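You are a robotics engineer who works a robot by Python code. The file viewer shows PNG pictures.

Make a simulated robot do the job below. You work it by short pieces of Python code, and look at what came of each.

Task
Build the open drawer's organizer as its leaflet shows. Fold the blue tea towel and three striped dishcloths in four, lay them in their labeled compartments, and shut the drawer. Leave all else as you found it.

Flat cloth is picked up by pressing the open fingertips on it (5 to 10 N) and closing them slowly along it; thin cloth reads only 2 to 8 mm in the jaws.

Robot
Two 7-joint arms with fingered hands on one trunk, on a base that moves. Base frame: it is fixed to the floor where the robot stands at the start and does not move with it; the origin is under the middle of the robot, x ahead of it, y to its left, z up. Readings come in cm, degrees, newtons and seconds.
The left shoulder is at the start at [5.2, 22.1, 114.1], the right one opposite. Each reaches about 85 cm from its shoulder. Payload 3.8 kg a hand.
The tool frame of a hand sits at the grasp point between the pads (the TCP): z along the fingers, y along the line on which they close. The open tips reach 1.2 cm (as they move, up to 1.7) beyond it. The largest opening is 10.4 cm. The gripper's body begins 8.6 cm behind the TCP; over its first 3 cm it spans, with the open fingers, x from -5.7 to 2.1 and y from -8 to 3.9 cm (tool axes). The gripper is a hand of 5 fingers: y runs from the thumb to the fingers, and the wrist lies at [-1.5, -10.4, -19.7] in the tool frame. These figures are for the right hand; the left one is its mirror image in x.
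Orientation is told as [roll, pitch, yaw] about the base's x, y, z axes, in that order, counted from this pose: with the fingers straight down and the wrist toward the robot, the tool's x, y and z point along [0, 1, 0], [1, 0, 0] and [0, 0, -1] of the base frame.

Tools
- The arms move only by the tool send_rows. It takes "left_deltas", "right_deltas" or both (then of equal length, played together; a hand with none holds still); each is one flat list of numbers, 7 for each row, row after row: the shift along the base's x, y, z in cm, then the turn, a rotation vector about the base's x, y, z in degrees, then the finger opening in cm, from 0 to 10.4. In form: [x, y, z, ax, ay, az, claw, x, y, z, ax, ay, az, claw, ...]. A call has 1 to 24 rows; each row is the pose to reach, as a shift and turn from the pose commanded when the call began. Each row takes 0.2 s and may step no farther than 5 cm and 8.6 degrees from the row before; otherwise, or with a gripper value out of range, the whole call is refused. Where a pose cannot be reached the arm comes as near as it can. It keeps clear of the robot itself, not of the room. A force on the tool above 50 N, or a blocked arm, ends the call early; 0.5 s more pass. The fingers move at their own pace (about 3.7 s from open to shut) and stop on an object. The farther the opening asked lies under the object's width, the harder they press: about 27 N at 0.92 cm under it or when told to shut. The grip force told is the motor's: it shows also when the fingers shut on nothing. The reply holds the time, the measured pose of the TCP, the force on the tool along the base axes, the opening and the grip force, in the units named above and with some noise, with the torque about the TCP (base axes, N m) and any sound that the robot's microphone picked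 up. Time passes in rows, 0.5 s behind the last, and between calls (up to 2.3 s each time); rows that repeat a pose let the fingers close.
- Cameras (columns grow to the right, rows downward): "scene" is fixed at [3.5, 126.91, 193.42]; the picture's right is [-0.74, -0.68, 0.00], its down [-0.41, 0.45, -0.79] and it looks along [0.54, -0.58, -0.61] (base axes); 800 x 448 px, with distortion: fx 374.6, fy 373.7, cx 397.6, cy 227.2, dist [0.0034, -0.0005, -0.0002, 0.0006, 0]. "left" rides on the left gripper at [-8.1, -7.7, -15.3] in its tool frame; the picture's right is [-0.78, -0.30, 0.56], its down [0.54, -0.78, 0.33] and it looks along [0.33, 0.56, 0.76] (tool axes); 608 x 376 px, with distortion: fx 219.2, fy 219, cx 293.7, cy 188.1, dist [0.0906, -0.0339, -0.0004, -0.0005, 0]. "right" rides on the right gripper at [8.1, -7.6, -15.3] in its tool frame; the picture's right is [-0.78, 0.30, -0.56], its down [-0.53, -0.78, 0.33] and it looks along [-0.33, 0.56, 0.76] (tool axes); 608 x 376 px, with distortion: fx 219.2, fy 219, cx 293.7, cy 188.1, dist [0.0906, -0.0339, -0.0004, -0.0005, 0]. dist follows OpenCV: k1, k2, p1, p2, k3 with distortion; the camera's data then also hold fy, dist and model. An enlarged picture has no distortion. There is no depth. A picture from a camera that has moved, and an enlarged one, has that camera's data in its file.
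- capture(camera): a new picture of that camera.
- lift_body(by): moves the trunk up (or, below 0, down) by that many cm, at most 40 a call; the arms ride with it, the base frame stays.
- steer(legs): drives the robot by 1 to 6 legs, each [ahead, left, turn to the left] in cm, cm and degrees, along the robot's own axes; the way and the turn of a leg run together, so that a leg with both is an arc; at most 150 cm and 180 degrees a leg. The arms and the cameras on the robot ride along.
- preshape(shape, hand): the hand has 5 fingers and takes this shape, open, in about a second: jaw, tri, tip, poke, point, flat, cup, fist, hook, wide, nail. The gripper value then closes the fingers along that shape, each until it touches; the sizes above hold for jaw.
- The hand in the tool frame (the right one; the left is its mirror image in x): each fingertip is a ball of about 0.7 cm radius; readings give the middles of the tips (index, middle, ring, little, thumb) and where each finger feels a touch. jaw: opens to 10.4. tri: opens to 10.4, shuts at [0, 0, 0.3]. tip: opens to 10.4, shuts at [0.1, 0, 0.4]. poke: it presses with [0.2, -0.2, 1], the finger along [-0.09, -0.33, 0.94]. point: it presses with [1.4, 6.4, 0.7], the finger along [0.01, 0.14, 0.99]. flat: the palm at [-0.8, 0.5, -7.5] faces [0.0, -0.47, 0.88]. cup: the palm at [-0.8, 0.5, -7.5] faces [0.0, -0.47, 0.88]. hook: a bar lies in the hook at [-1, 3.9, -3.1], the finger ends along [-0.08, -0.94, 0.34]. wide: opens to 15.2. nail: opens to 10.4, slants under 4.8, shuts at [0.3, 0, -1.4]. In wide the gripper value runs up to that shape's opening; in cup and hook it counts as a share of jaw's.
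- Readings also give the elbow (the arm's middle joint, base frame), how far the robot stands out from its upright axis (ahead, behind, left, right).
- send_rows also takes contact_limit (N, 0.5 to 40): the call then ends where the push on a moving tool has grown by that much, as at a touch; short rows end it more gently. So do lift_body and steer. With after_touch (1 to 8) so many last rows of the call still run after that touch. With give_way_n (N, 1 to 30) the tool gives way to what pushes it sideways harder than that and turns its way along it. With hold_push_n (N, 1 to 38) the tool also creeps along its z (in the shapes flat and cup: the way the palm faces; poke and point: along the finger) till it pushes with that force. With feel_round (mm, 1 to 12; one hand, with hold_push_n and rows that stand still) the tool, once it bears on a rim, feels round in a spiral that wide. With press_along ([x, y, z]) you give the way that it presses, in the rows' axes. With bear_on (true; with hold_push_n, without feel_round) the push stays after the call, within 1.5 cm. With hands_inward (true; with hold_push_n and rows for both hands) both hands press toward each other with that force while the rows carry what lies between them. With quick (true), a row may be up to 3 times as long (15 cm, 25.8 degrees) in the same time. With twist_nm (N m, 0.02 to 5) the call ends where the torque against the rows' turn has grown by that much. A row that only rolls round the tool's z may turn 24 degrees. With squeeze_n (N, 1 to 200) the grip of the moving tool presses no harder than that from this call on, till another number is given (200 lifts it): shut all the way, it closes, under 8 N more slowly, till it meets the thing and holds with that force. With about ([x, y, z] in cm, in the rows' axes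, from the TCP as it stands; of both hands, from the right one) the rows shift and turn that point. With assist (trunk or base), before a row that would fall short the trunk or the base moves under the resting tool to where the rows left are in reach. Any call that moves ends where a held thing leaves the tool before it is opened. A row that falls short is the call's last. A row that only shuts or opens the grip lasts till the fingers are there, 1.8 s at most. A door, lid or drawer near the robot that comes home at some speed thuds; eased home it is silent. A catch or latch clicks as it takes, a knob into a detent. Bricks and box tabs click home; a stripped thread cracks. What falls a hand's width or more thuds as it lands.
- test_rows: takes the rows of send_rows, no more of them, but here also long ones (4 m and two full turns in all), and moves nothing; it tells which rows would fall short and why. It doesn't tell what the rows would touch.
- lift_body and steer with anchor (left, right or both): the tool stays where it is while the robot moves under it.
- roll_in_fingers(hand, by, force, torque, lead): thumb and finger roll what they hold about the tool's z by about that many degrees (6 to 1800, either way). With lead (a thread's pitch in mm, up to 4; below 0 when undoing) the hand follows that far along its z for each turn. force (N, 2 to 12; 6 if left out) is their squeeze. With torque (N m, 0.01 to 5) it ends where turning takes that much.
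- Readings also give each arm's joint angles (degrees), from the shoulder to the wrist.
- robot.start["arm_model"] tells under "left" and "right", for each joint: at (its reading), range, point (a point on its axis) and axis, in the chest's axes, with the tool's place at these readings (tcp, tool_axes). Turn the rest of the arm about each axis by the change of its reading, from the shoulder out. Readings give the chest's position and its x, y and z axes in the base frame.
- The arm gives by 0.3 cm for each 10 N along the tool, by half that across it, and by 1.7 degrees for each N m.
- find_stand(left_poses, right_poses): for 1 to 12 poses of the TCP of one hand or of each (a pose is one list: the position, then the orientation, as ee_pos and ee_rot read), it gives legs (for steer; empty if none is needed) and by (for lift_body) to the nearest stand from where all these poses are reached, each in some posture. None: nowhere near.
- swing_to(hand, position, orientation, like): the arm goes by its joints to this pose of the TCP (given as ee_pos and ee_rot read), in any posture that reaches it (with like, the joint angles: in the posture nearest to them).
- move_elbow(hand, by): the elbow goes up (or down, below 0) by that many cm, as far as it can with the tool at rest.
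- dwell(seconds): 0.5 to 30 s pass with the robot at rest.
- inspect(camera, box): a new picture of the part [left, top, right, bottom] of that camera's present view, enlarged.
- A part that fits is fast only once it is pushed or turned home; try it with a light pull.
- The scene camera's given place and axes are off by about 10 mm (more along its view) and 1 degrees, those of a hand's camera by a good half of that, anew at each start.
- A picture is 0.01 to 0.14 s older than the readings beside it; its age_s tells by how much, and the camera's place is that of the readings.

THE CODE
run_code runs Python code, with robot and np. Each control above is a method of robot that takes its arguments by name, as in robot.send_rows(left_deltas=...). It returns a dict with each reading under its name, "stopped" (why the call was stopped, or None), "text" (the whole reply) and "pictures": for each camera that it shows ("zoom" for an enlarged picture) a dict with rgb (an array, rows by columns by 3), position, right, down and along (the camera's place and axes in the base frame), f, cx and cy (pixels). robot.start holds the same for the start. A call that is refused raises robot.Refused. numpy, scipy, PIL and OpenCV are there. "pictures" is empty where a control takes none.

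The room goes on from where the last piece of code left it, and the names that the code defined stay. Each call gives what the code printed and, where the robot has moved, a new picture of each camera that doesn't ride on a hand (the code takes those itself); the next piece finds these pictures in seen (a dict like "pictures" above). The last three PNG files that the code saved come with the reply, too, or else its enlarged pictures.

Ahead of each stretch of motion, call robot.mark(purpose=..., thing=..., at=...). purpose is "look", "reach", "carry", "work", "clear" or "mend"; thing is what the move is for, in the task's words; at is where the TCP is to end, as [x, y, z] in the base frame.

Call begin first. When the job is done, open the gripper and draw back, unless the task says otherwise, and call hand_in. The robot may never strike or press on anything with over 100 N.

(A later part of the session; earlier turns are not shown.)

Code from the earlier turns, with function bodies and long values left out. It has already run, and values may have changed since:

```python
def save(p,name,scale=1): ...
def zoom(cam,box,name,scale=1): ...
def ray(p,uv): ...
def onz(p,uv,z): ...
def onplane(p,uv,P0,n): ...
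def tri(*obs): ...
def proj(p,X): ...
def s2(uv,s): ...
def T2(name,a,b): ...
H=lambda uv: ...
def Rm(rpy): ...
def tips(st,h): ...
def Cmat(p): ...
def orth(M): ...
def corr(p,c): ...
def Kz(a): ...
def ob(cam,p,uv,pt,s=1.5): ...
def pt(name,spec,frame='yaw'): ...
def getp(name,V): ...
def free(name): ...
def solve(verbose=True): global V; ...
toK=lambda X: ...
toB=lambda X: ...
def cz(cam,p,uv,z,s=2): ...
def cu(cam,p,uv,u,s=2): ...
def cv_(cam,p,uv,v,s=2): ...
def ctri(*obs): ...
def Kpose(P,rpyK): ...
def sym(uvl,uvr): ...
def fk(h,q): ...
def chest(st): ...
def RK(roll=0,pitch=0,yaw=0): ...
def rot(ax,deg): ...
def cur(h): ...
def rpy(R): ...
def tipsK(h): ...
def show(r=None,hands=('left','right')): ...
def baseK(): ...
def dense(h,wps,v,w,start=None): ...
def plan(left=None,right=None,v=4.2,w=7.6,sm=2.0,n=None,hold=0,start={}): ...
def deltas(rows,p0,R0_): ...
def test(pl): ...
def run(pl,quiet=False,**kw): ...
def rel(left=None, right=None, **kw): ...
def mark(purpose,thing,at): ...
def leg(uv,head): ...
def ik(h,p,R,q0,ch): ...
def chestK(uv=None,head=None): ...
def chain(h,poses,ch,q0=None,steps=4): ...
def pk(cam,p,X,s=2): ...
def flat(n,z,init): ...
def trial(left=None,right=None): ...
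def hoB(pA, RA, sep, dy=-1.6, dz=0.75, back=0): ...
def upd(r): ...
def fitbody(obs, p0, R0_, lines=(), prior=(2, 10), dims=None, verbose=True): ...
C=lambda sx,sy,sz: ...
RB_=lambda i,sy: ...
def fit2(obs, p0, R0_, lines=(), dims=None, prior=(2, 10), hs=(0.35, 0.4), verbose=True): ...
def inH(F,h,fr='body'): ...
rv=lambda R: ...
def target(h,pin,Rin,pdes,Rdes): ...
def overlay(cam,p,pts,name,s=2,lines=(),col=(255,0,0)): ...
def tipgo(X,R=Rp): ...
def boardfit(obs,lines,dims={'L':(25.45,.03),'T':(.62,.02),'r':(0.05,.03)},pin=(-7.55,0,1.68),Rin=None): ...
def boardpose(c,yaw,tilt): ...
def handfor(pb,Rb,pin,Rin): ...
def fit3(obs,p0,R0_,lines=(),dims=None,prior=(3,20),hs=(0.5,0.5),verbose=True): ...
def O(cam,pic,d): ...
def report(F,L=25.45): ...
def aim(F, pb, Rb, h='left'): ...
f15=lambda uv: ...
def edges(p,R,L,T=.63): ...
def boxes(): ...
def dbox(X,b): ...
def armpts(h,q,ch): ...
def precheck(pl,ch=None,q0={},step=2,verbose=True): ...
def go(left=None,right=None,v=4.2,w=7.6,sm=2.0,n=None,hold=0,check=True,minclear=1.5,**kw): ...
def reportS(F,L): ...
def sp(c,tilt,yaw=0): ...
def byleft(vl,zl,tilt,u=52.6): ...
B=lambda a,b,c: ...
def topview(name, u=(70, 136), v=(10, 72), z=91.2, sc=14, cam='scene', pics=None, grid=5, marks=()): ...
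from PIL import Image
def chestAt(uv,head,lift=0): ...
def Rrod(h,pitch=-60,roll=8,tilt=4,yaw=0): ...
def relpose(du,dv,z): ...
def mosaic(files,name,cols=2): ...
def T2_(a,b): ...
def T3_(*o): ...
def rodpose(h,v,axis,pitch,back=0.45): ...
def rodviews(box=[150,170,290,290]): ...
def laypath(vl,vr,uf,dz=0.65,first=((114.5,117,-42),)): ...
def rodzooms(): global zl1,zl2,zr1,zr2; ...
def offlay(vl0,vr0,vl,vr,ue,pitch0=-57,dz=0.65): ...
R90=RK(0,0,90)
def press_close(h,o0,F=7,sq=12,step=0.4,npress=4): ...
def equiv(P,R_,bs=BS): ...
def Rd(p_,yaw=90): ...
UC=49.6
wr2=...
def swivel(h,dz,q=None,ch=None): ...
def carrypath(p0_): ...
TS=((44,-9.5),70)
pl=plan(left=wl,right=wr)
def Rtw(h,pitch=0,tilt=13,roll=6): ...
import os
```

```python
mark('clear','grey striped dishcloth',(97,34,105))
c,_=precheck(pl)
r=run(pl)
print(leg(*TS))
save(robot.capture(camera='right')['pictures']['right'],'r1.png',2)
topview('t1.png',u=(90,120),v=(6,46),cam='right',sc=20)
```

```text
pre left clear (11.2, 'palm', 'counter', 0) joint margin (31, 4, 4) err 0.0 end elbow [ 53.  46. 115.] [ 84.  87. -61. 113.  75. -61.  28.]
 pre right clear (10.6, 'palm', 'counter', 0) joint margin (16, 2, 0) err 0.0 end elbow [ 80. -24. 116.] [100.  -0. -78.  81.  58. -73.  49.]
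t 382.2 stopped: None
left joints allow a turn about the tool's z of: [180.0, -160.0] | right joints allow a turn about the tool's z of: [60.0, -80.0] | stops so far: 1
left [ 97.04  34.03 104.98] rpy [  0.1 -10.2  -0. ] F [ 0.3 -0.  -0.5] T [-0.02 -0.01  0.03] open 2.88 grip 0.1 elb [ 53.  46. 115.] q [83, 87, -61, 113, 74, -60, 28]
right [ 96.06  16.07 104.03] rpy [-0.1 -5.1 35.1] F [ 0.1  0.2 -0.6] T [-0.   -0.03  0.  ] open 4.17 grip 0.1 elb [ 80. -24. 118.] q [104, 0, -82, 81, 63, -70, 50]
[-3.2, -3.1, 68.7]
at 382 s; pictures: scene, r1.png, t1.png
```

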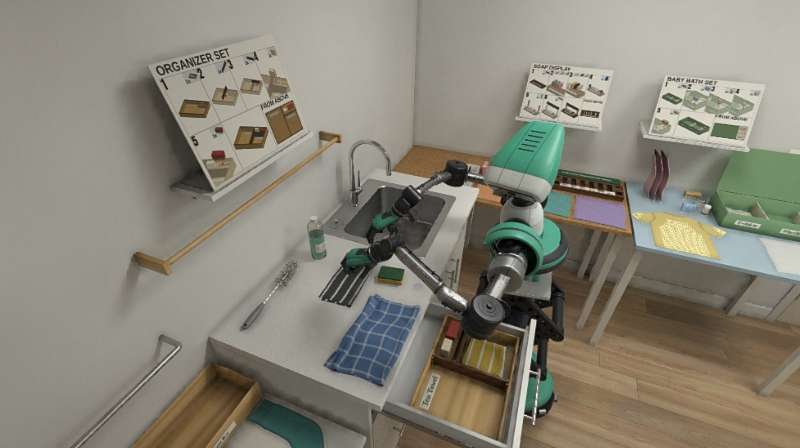

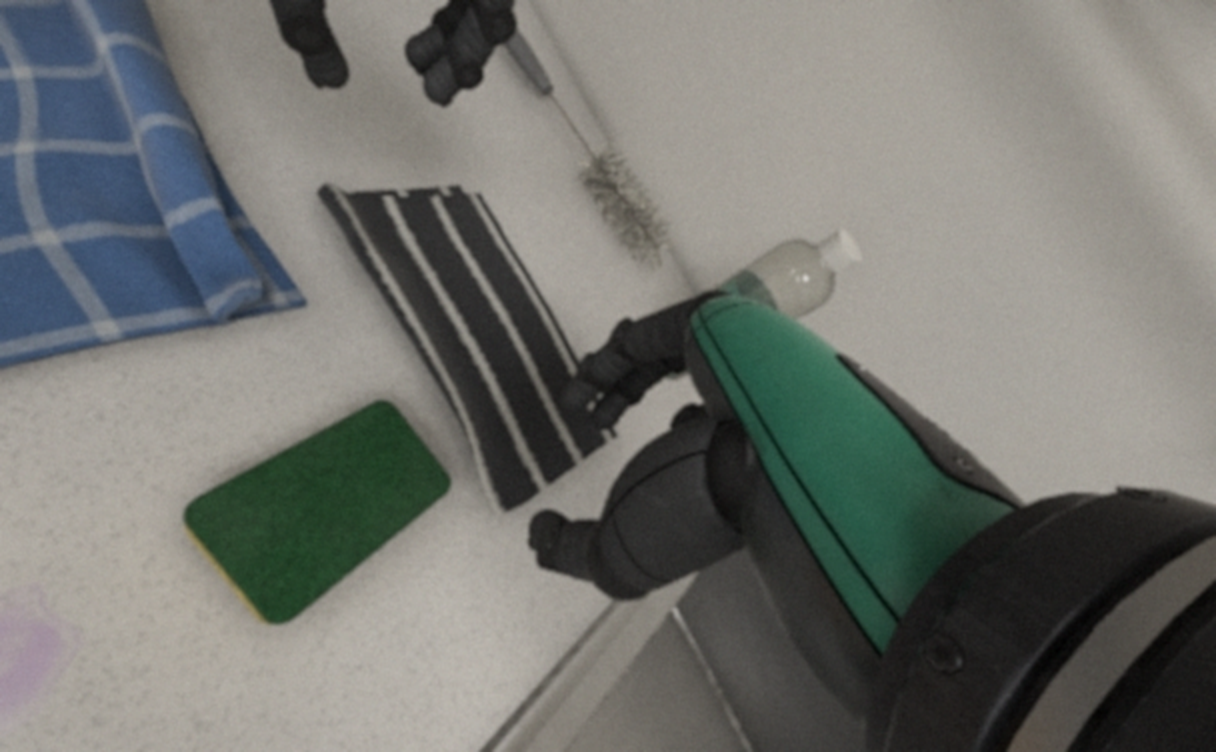

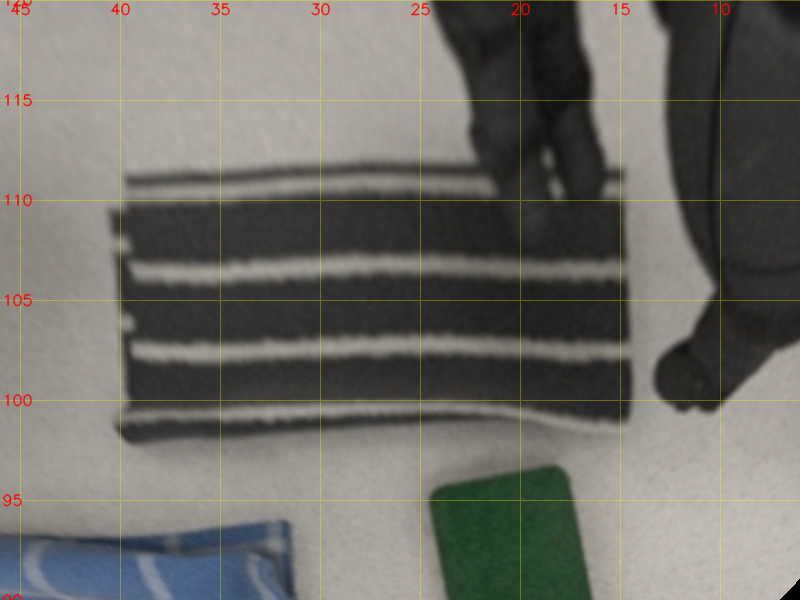

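```python
mark('reach','grey striped dishcloth',(104.7,27.2,92.5))
r=upd(robot.steer(legs=[leg(*TS)],anchor='right')); show(r,('left','right')); print(baseK())
```

```text
t 392.3 stopped: None
stops so far: 1
left [ 26.18  53.3  104.94] rpy [  0.  -10.2  69. ] F [ 0.1 -0.   0.1] T [-0.01  0.01  0.04] open 2.88 grip 0.1 elb [ -1.  16. 115.] q [83, 87, -61, 113, 74, -60, 28]
right [ 95.8   16.32 104.06] rpy [ 0.1 -5.2 35.3] F [-0.   0.2 -0.4] T [-0.01 -0.04 -0.01] open 4.17 grip 0.2 elb [ 94. -23. 115.] q [101, 98, -76, 135, 62, -88, 69]
(array([44.38, -9.59]), 70.39999999999999)
at 392 s; pictures: scene
```

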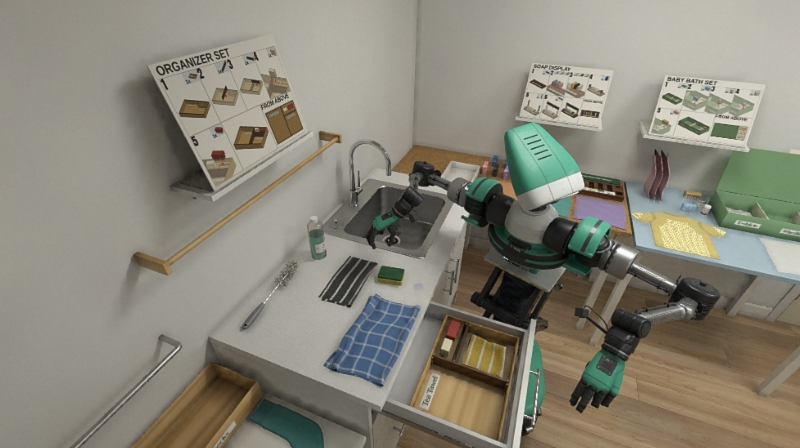

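```python
p0=np.array([104.7,27.25,92.5])
wp=[(p0+[-1,-1.5,8],R90,4.4),(p0+[0,0,4],R90,4.4,2.5),(p0,R90,4.4,1.5)]
pl=plan(right=wp); c,qq=precheck(pl); print(test(pl))
pl2=plan(right=carrypath(p0),start={'right':(p0,R90,0)}); precheck(pl2,q0=qq)
trial(right=wp+[(x[0],x[1],0) for x in carrypath(p0)])
```

```text
pre right clear (5.4, 'palm', 'counter', 13) joint margin (10, 4, 0) err 0.0 end elbow [ 96. -14. 114.] [ 90.  81. -84.  88.  99. -52. -17.]
14 rows: every row is in reach
True
 pre right clear (4.8, 'palm', 'dwallR', 39) joint margin (23, 4, 38) err 0.0 end elbow [ 83.   9. 103.] [  75.   22. -104.  121.   -3.  -82.   93.]
every row is in reach
at 392 s; pictures: scene
```

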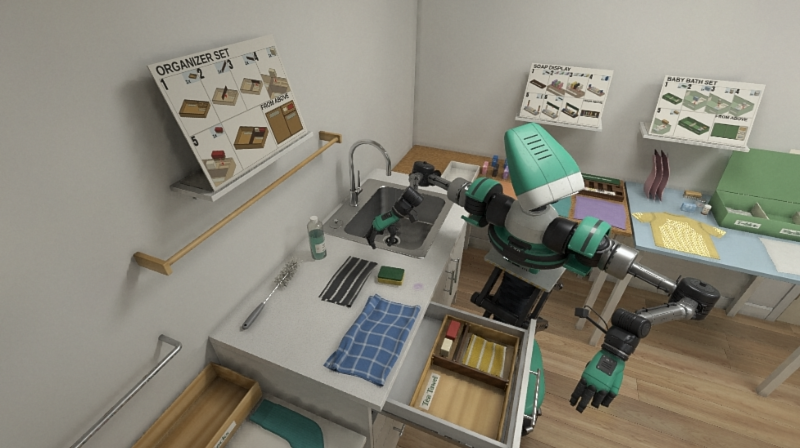

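```python
mark('reach','grey striped dishcloth',p0)
r=go(right=[(p0+[-1,-1.5,8],R90,4.4),(p0+[0,0,4],R90,4.4,2.5)])
topview('t2.png',u=(90,120),v=(6,46),cam='right',sc=20,marks=[p0])
print(tipsK('right') if callable(tipsK) else '')
```

```text
pre right clear (6.2, 'elbow', 'tap', 6) joint margin (10, 4, 0) err 0.0 end elbow [ 96. -14. 114.] [ 94.  81. -82.  88.  98. -57. -15.]
11 rows: every row is in reach
t 395.0 stopped: None
right joints allow a turn about the tool's z of: [180.0, -80.0] | stops so far: 1
right [104.72  27.25  96.5 ] rpy [ 0.   0.1 89.9] F [-0.  -0.1 -0.2] T [ 0.02 -0.01  0.  ] open 4.2 grip 0.1 elb [ 96. -14. 114.] q [91, 81, -79, 88, 98, -58, -15]
[[103.84  30.16  96.06]
 [105.45  30.16  96.07]
 [107.22  26.6  101.98]
 [108.27  26.45 102.78]
 [104.75  24.25  96.29]]
at 395 s; pictures: scene, t2.png
```

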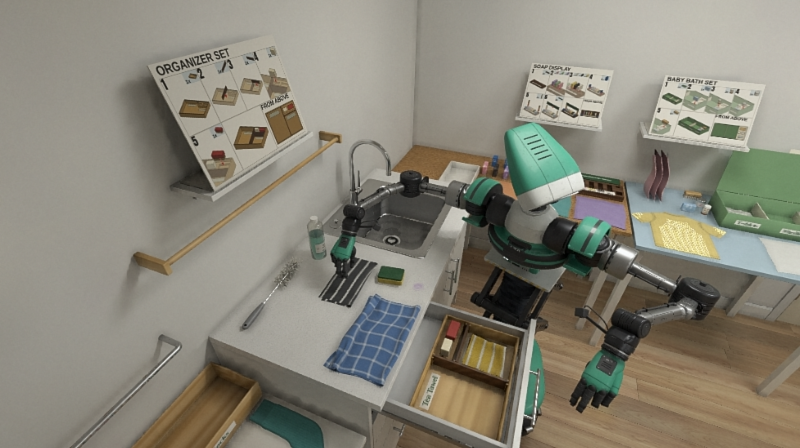

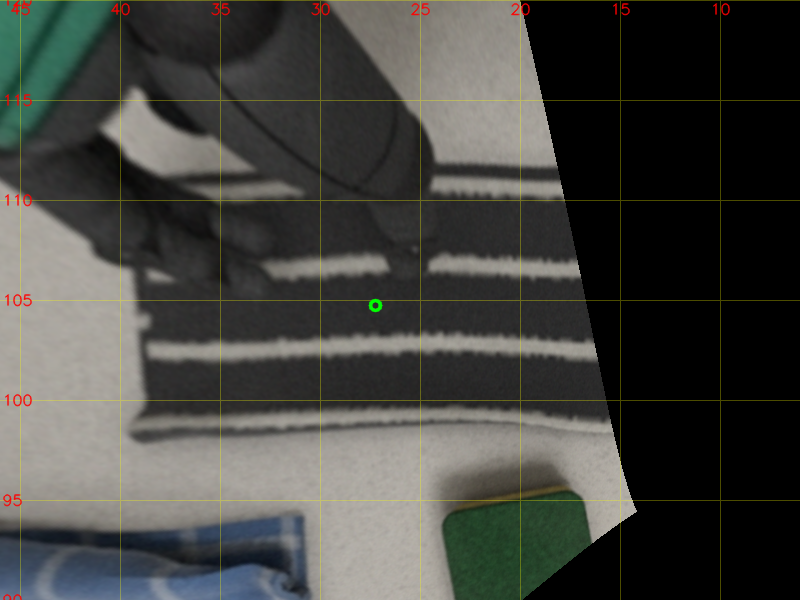

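```python
p=robot.capture(camera='right')['pictures']['right']; save(p,'r2.png',2)
topview('t3.png',u=(90,120),v=(6,46),cam='scene',sc=20,marks=[p0])
```

```text
at 395 s; pictures: r2.png, t3.png
```

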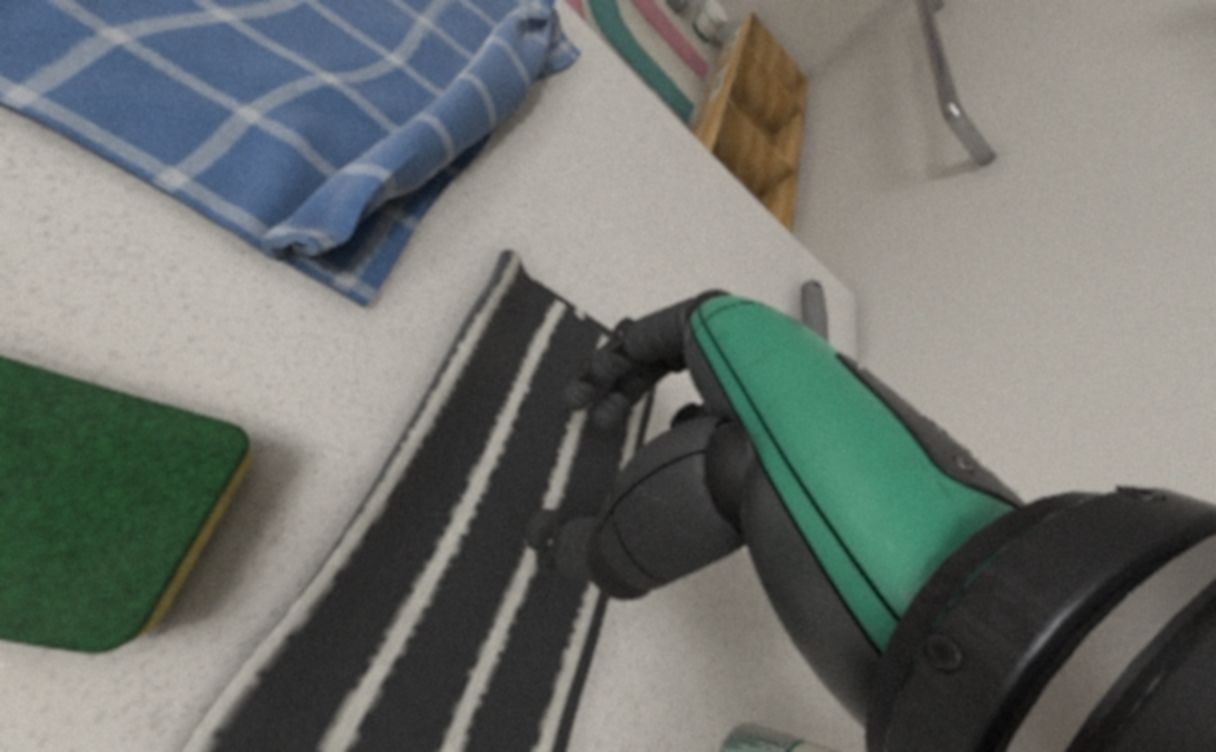

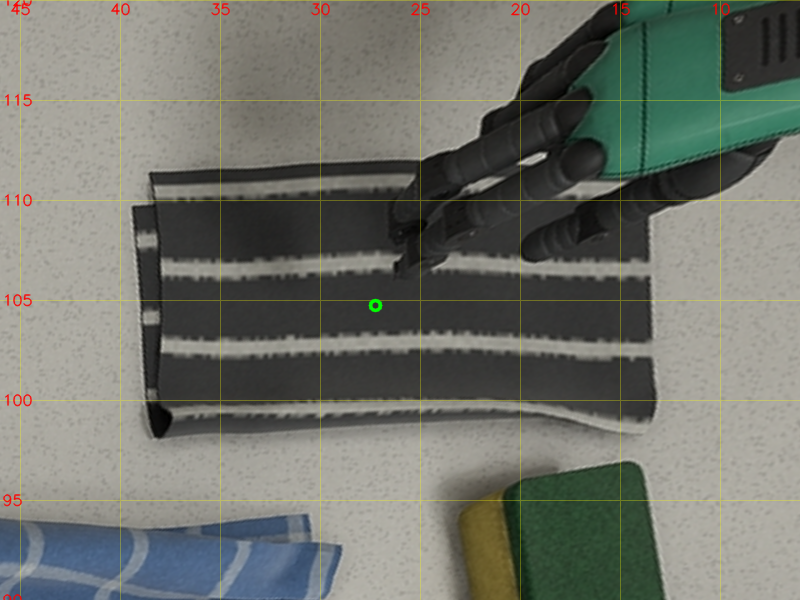

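```python
p0=np.array([104.8,26.7,92.5])
mark('reach','grey striped dishcloth',p0)
r=go(right=[(p0,R90,4.4,1.5)],sm=1.5)
r=press_close('right',4.4)
save(robot.capture(camera='right')['pictures']['right'],'r3.png',2)
```

```text
pre right clear (5.4, 'palm', 'counter', 4) joint margin (56, 4, 0) err 0.0 end elbow [ 96. -15. 114.] [ 88.  82. -82.  88.  99. -52. -17.]
5 rows: every row is in reach
t 396.7 stopped: None
right joints allow a turn about the tool's z of: [180.0, -80.0] | stops so far: 1
right [104.79  26.7   92.53] rpy [ 0.   0.1 89.9] F [ 0.1 -0.  -0.5] T [0.01 0.01 0.02] open 4.2 grip 0.0 elb [ 96. -15. 114.] q [87, 82, -81, 88, 98, -52, -17]
t 397.9 stopped: None
right joints allow a turn about the tool's z of: [180.0, -80.0] | stops so far: 1
right [104.76  26.83  92.2 ] rpy [-0.2 -0.3 89.9] F [ 0.5 -0.4  7.2] T [-0.01 -0.04  0.02] open 4.5 grip 0.1 elb [ 96. -15. 114.] q [86, 82, -81, 88, 98, -51, -17]
t 401.2 stopped: None
right joints allow a turn about the tool's z of: [180.0, -80.0] | stops so far: 1
right [104.7   26.89  92.01] rpy [-0.1 -0.4 89.9] F [-0.3  0.9  6.7] T [ 0.09 -0.01  0.01] open 1.65 grip 11.7 elb [ 96. -15. 114.] q [86, 82, -81, 88, 98, -51, -17]
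[[0.77, 1.26, 0.18], [-0.83, 1.18, 0.17], [-2.52, -0.44, -6.57], [-3.65, -0.59, -7.05], [0.16, -0.75, 0.09]]
at 401 s; pictures: scene, r3.png
```

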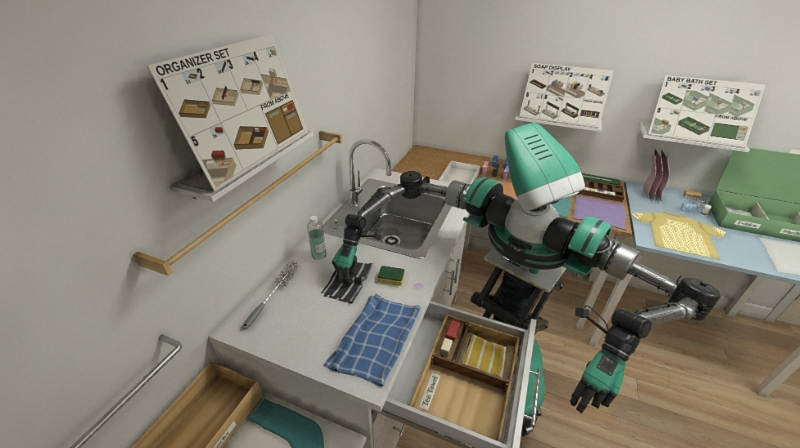

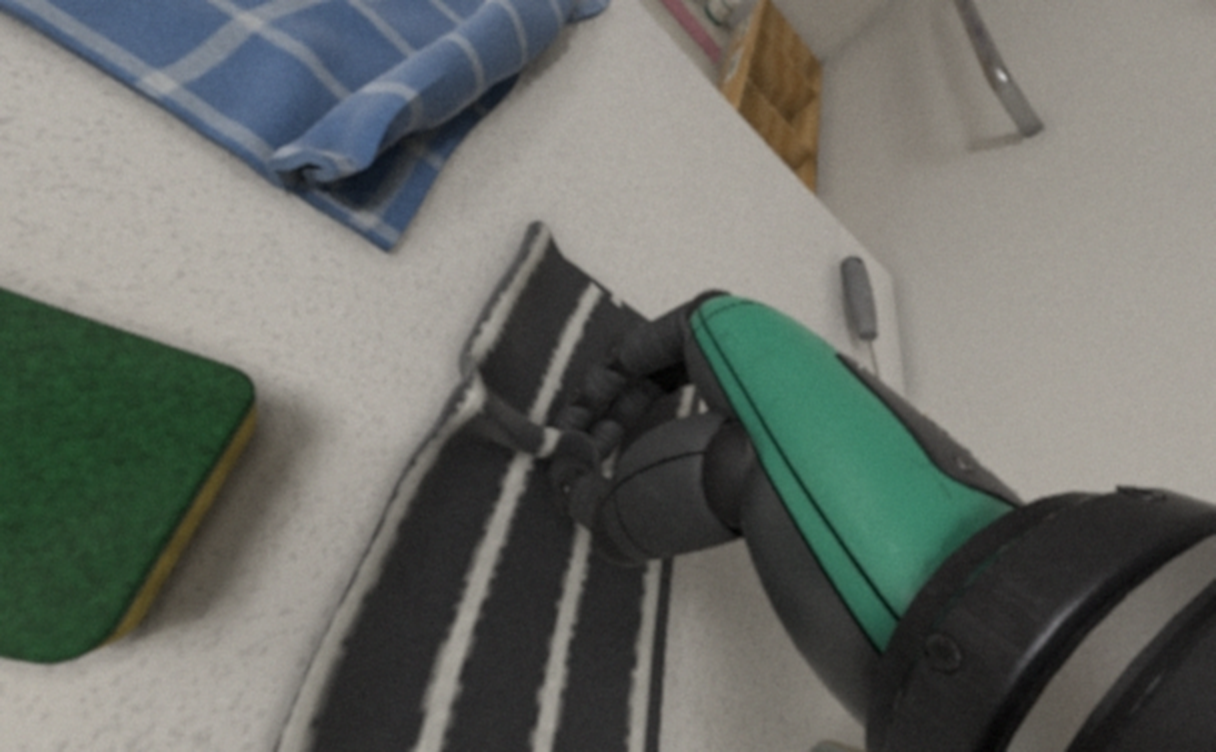

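```python
p0=cur('right')[0].copy(); print(p0)
cp=carrypath(p0)
mark('work','grey striped dishcloth',cp[2][0])
r=go(right=cp[:3])
save(robot.capture(camera='right')['pictures']['right'],'r4.png',2)
zoom('scene',[290,190,450,310],'w2.png',1)
```

```text
[104.7   26.89  92.01]
 pre right clear (5.2, 'palm', 'counter', 0) joint margin (39, 6, 11) err 0.0 end elbow [ 96. -12. 116.] [103.  76. -71.  92.  94. -76.  -2.]
12 rows: every row is in reach
t 404.0 stopped: None
right joints allow a turn about the tool's z of: [150.0, -80.0] | stops so far: 1
right [ 98.77  28.27 108.99] rpy [ 0.2  0.6 90. ] F [ 0.1  0.2 -0.8] T [0.01 0.01 0.02] open 0.99 grip 11.4 elb [ 96. -12. 116.] q [99, 76, -68, 92, 93, -77, -2]
at 405 s; pictures: scene, r4.png, w2.png
```

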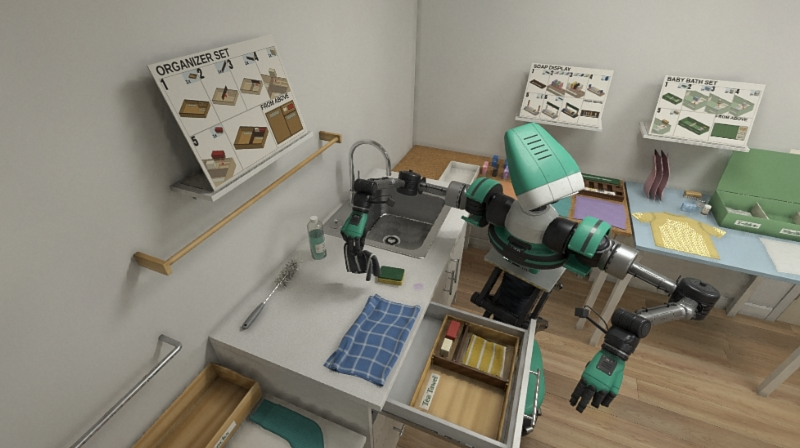

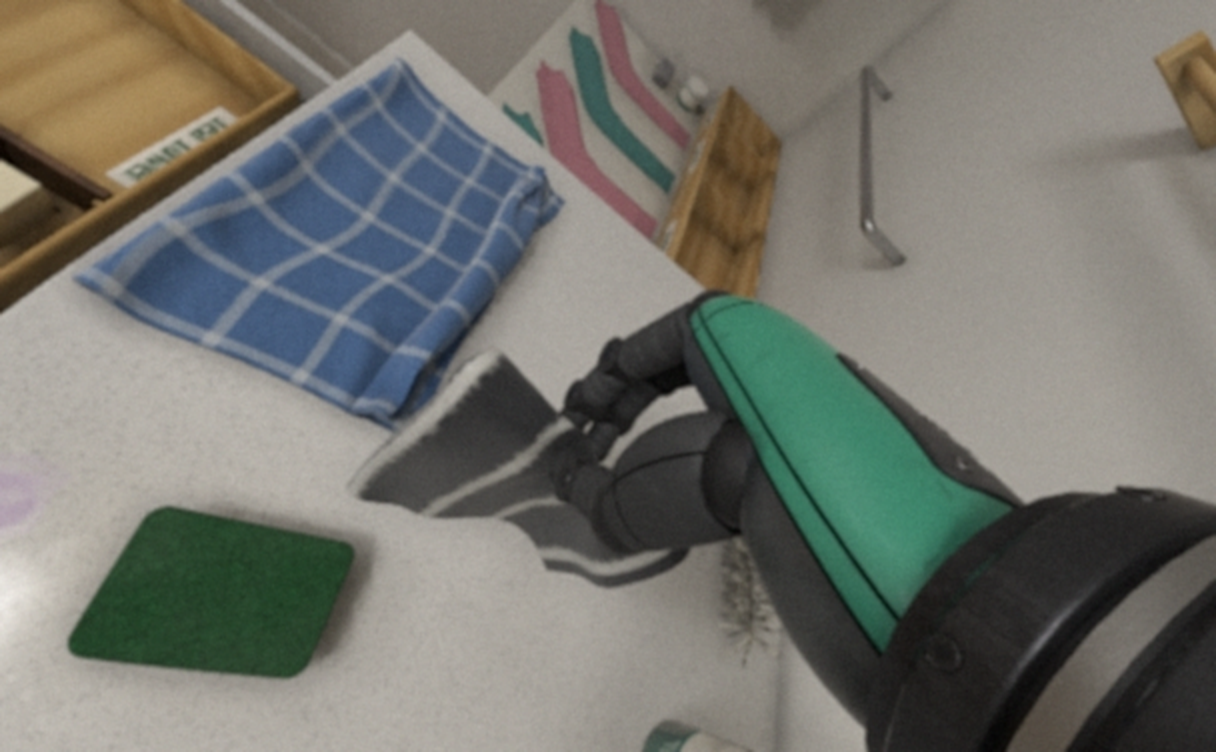

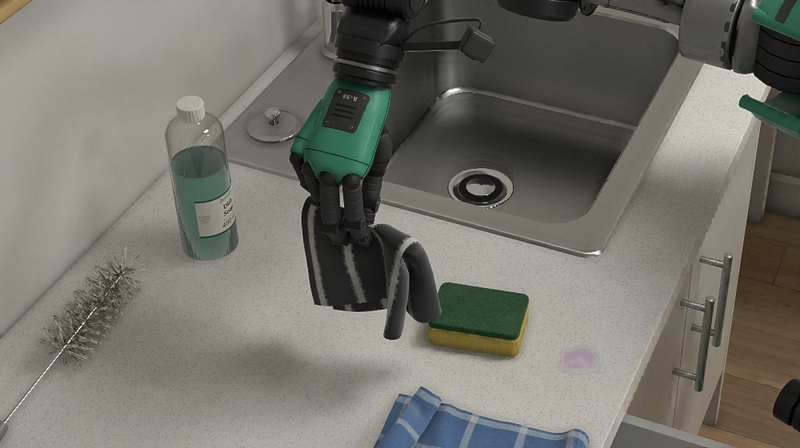

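```python
zoom('scene',[335,235,405,295],'w3.png',1)
save(robot.capture(camera='left')['pictures']['left'],'l1.png',2)
pl=plan(right=cp[3:]); precheck(pl); test(pl)
```

```text
pre right clear (4.4, 'elbow', 'counter', 30) joint margin (23, 4, 30) err 0.0 end elbow [ 83.   8. 101.] [  70.   23. -100.  121.   -5.  -81.   89.]
31 rows: every row is in reach
at 405 s; pictures: scene, w3.png, l1.png
```

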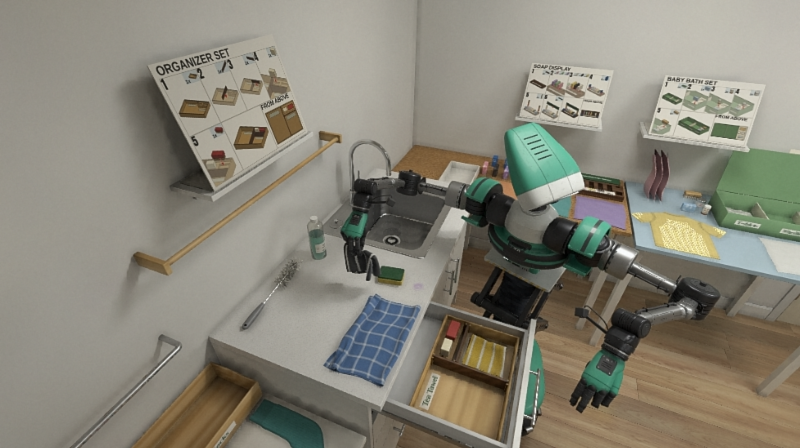

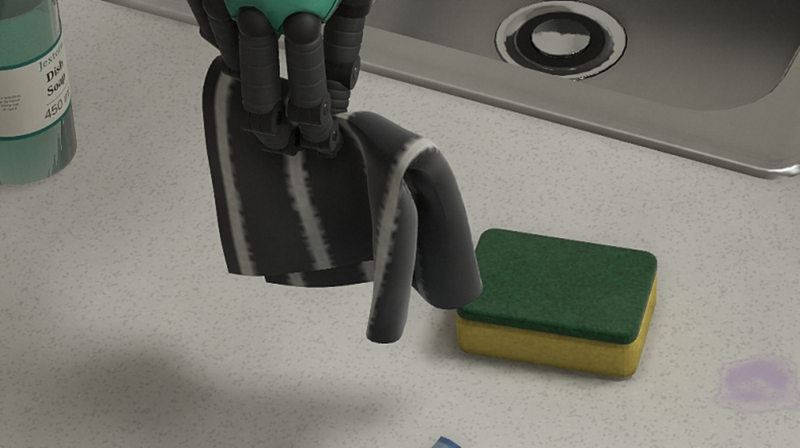

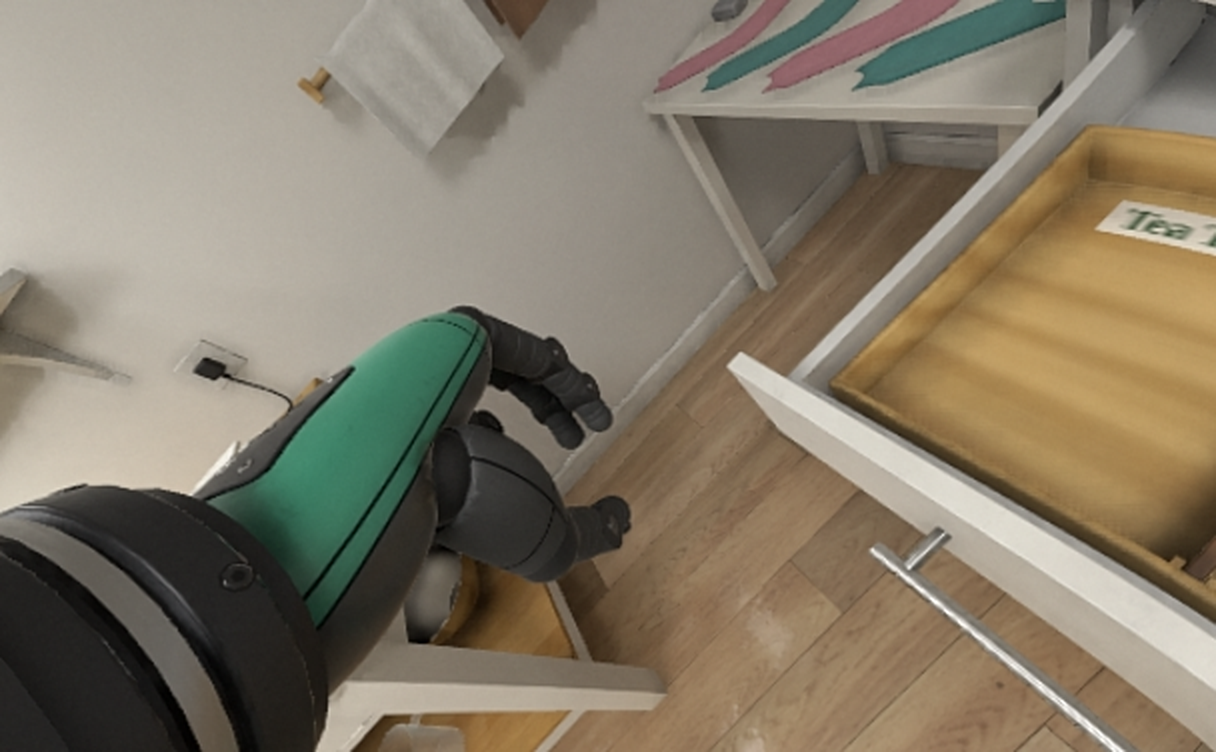

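```python
mark('carry','grey striped dishcloth',(UC,26.4,81.7))
r=go(right=cp[3:7])
zoom('scene',[430,300,550,400],'w4.png',1)
pl=plan(right=cp[7:]+[((UC,29.3,83),Rd(-13),0,1.2),((UC,26.4,81.7),Rd(-3),0,1.0)]); precheck(pl); test(pl)
```

```text
pre right clear (6.7, 'elbow', 'counter', 22) joint margin (32, 4, 6) err 0.0 end elbow [ 81.  11. 103.] [ 76.  16. -94. 105.  -3. -70.  87.]
23 rows: every row is in reach
t 410.1 stopped: None
right joints allow a turn about the tool's z of: [90.0, -170.0] | stops so far: 1
right [49.58 44.   88.24] rpy [  0.1 -32.2  89.9] F [-0.1  0.  -0.7] T [ 0.06 -0.02  0.01] open 0.99 grip 12.1 elb [ 81.  12. 105.] q [78, 16, -97, 105, -2, -70, 90]
 pre right clear (3.5, 'palm', 'org', 16) joint margin (19, 4, 14) err 0.0 end elbow [ 83.   9. 102.] [ 73.  23. -97. 125.  21. -86.  85.]
17 rows: every row is in reach
at 410 s; pictures: scene, w4.png
```

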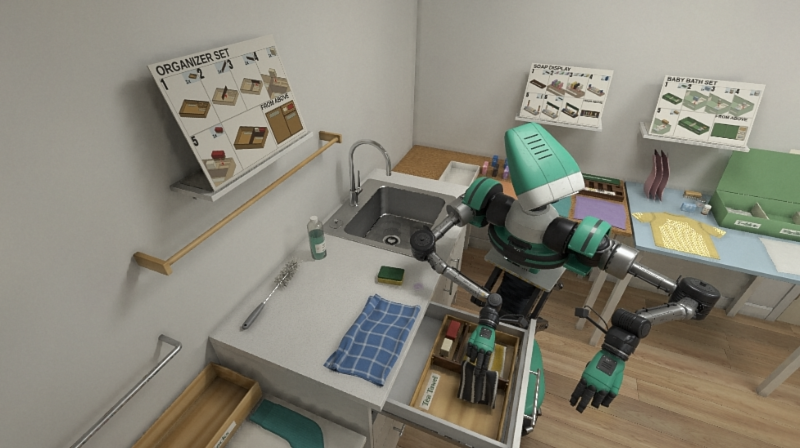

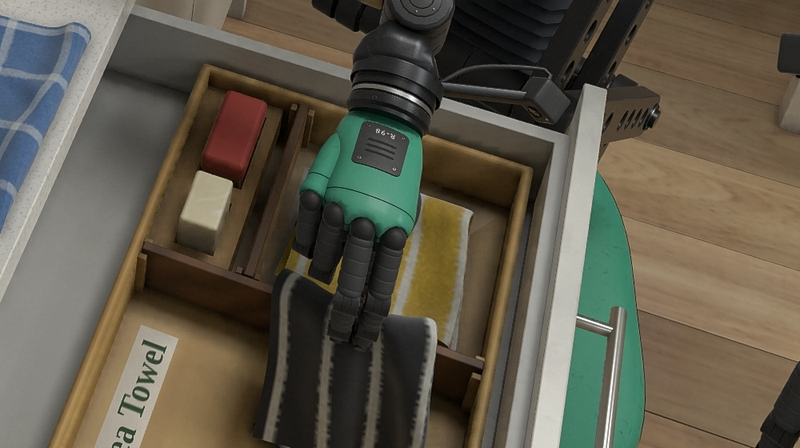

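```python
mark('carry','grey striped dishcloth',(UC,26.4,81.7))
r=run(pl)
zoom('scene',[430,300,550,400],'w5.png',1)
save(robot.capture(camera='right')['pictures']['right'],'r5.png',2)
```

```text
t 414.0 stopped: None
right joints allow a turn about the tool's z of: [90.0, -240.0] | stops so far: 1
right [49.64 26.35 81.75] rpy [-0.3 -2.9 90.4] F [ 0.3  0.4 -0.3] T [-0.03  0.03  0.03] open 0.99 grip 12.3 elb [ 83.   9. 102.] q [73, 23, -97, 125, 22, -86, 84]
at 414 s; pictures: scene, w5.png, r5.png
```

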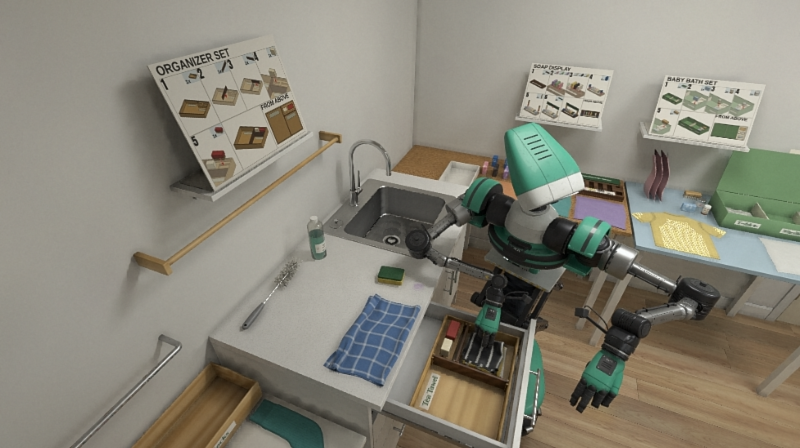

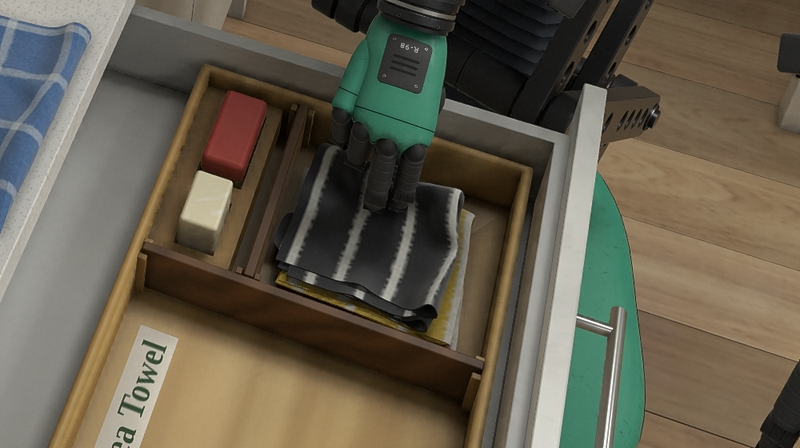

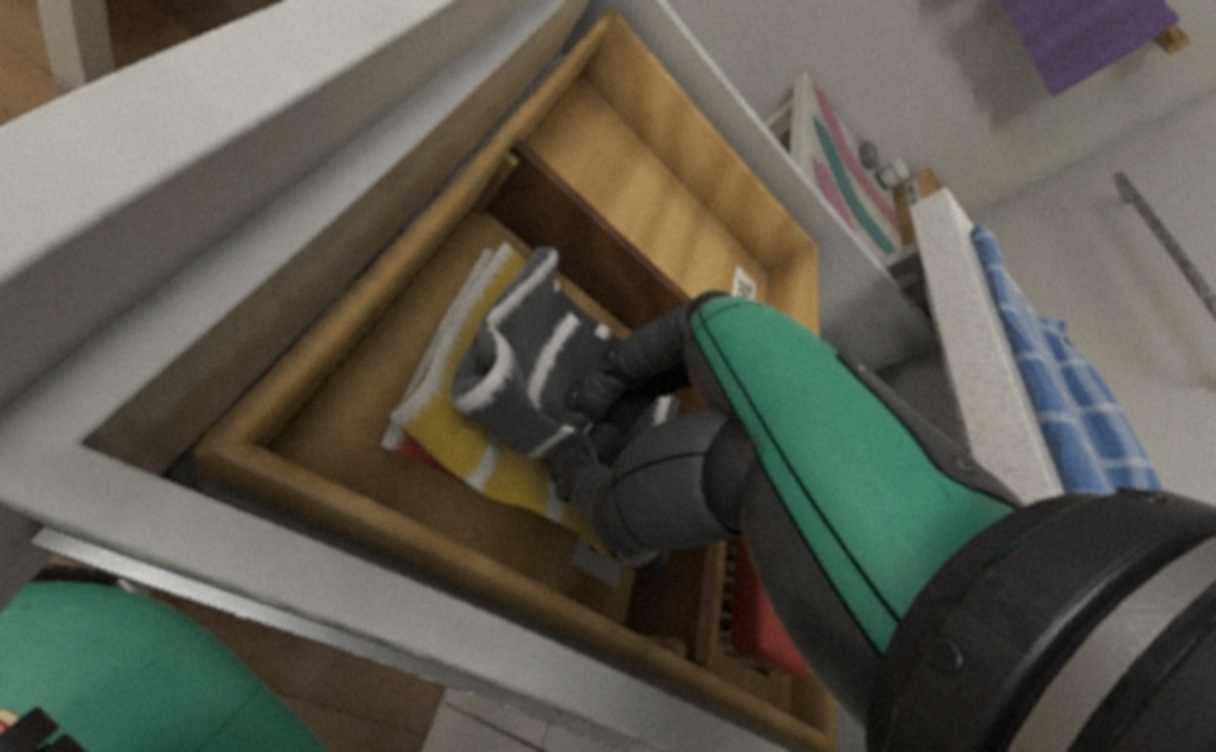

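```python
mark('clear','grey striped dishcloth',(UC,25.2,88))
r=rel(right=[[0,-0.3,-0.3,0],[0,-0.6,-0.5,0],[0,-0.6,-0.6,1.6],[0,-0.6,-0.6,2.2],[0,-1.0,0.0,2.2],[0,-1.5,1.0,2.2],[0,-1.6,3,2.4],[0,-1.1,6,2.8]])
zoom('scene',[430,300,550,400],'w6.png',1)
save(robot.capture(camera='right')['pictures']['right'],'r6.png',2)
```

```text
t 416.7 stopped: None
right joints allow a turn about the tool's z of: [80.0, -250.0] | stops so far: 1
right [49.62 25.24 87.73] rpy [-0.3 -3.1 90.3] F [ 0.2  0.  -0.5] T [0.04 0.02 0.01] open 2.94 grip 0.2 elb [ 84.  10. 105.] q [77, 23, -91, 131, 30, -93, 84]
at 417 s; pictures: scene, w6.png, r6.png
```

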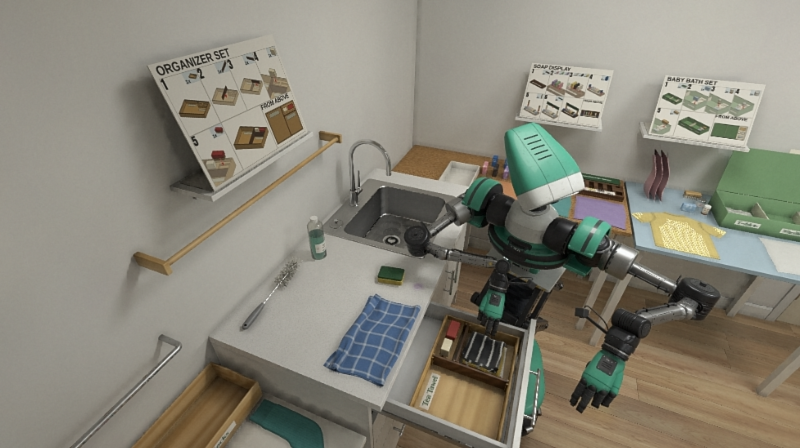

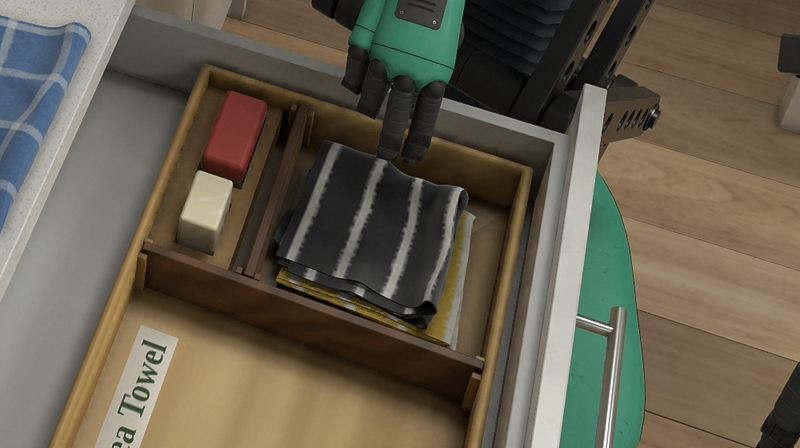

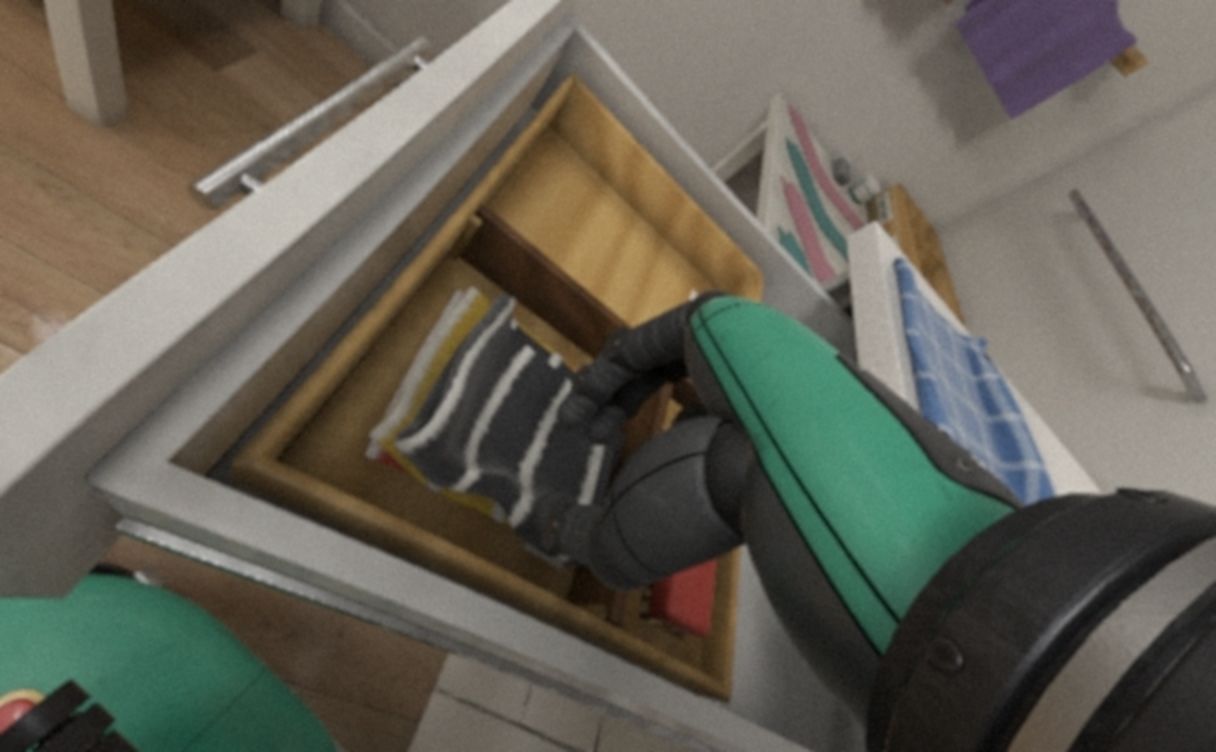

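```python
zoom('scene',[318,288,428,392],'w7.png',1.5)
zoom('scene',[355,288,395,318],'w8.png',1)
topview('t4.png',u=(70,100),v=(26,68),cam='scene',sc=22)
```

```text
at 417 s; pictures: w7.png, w8.png, t4.png
```

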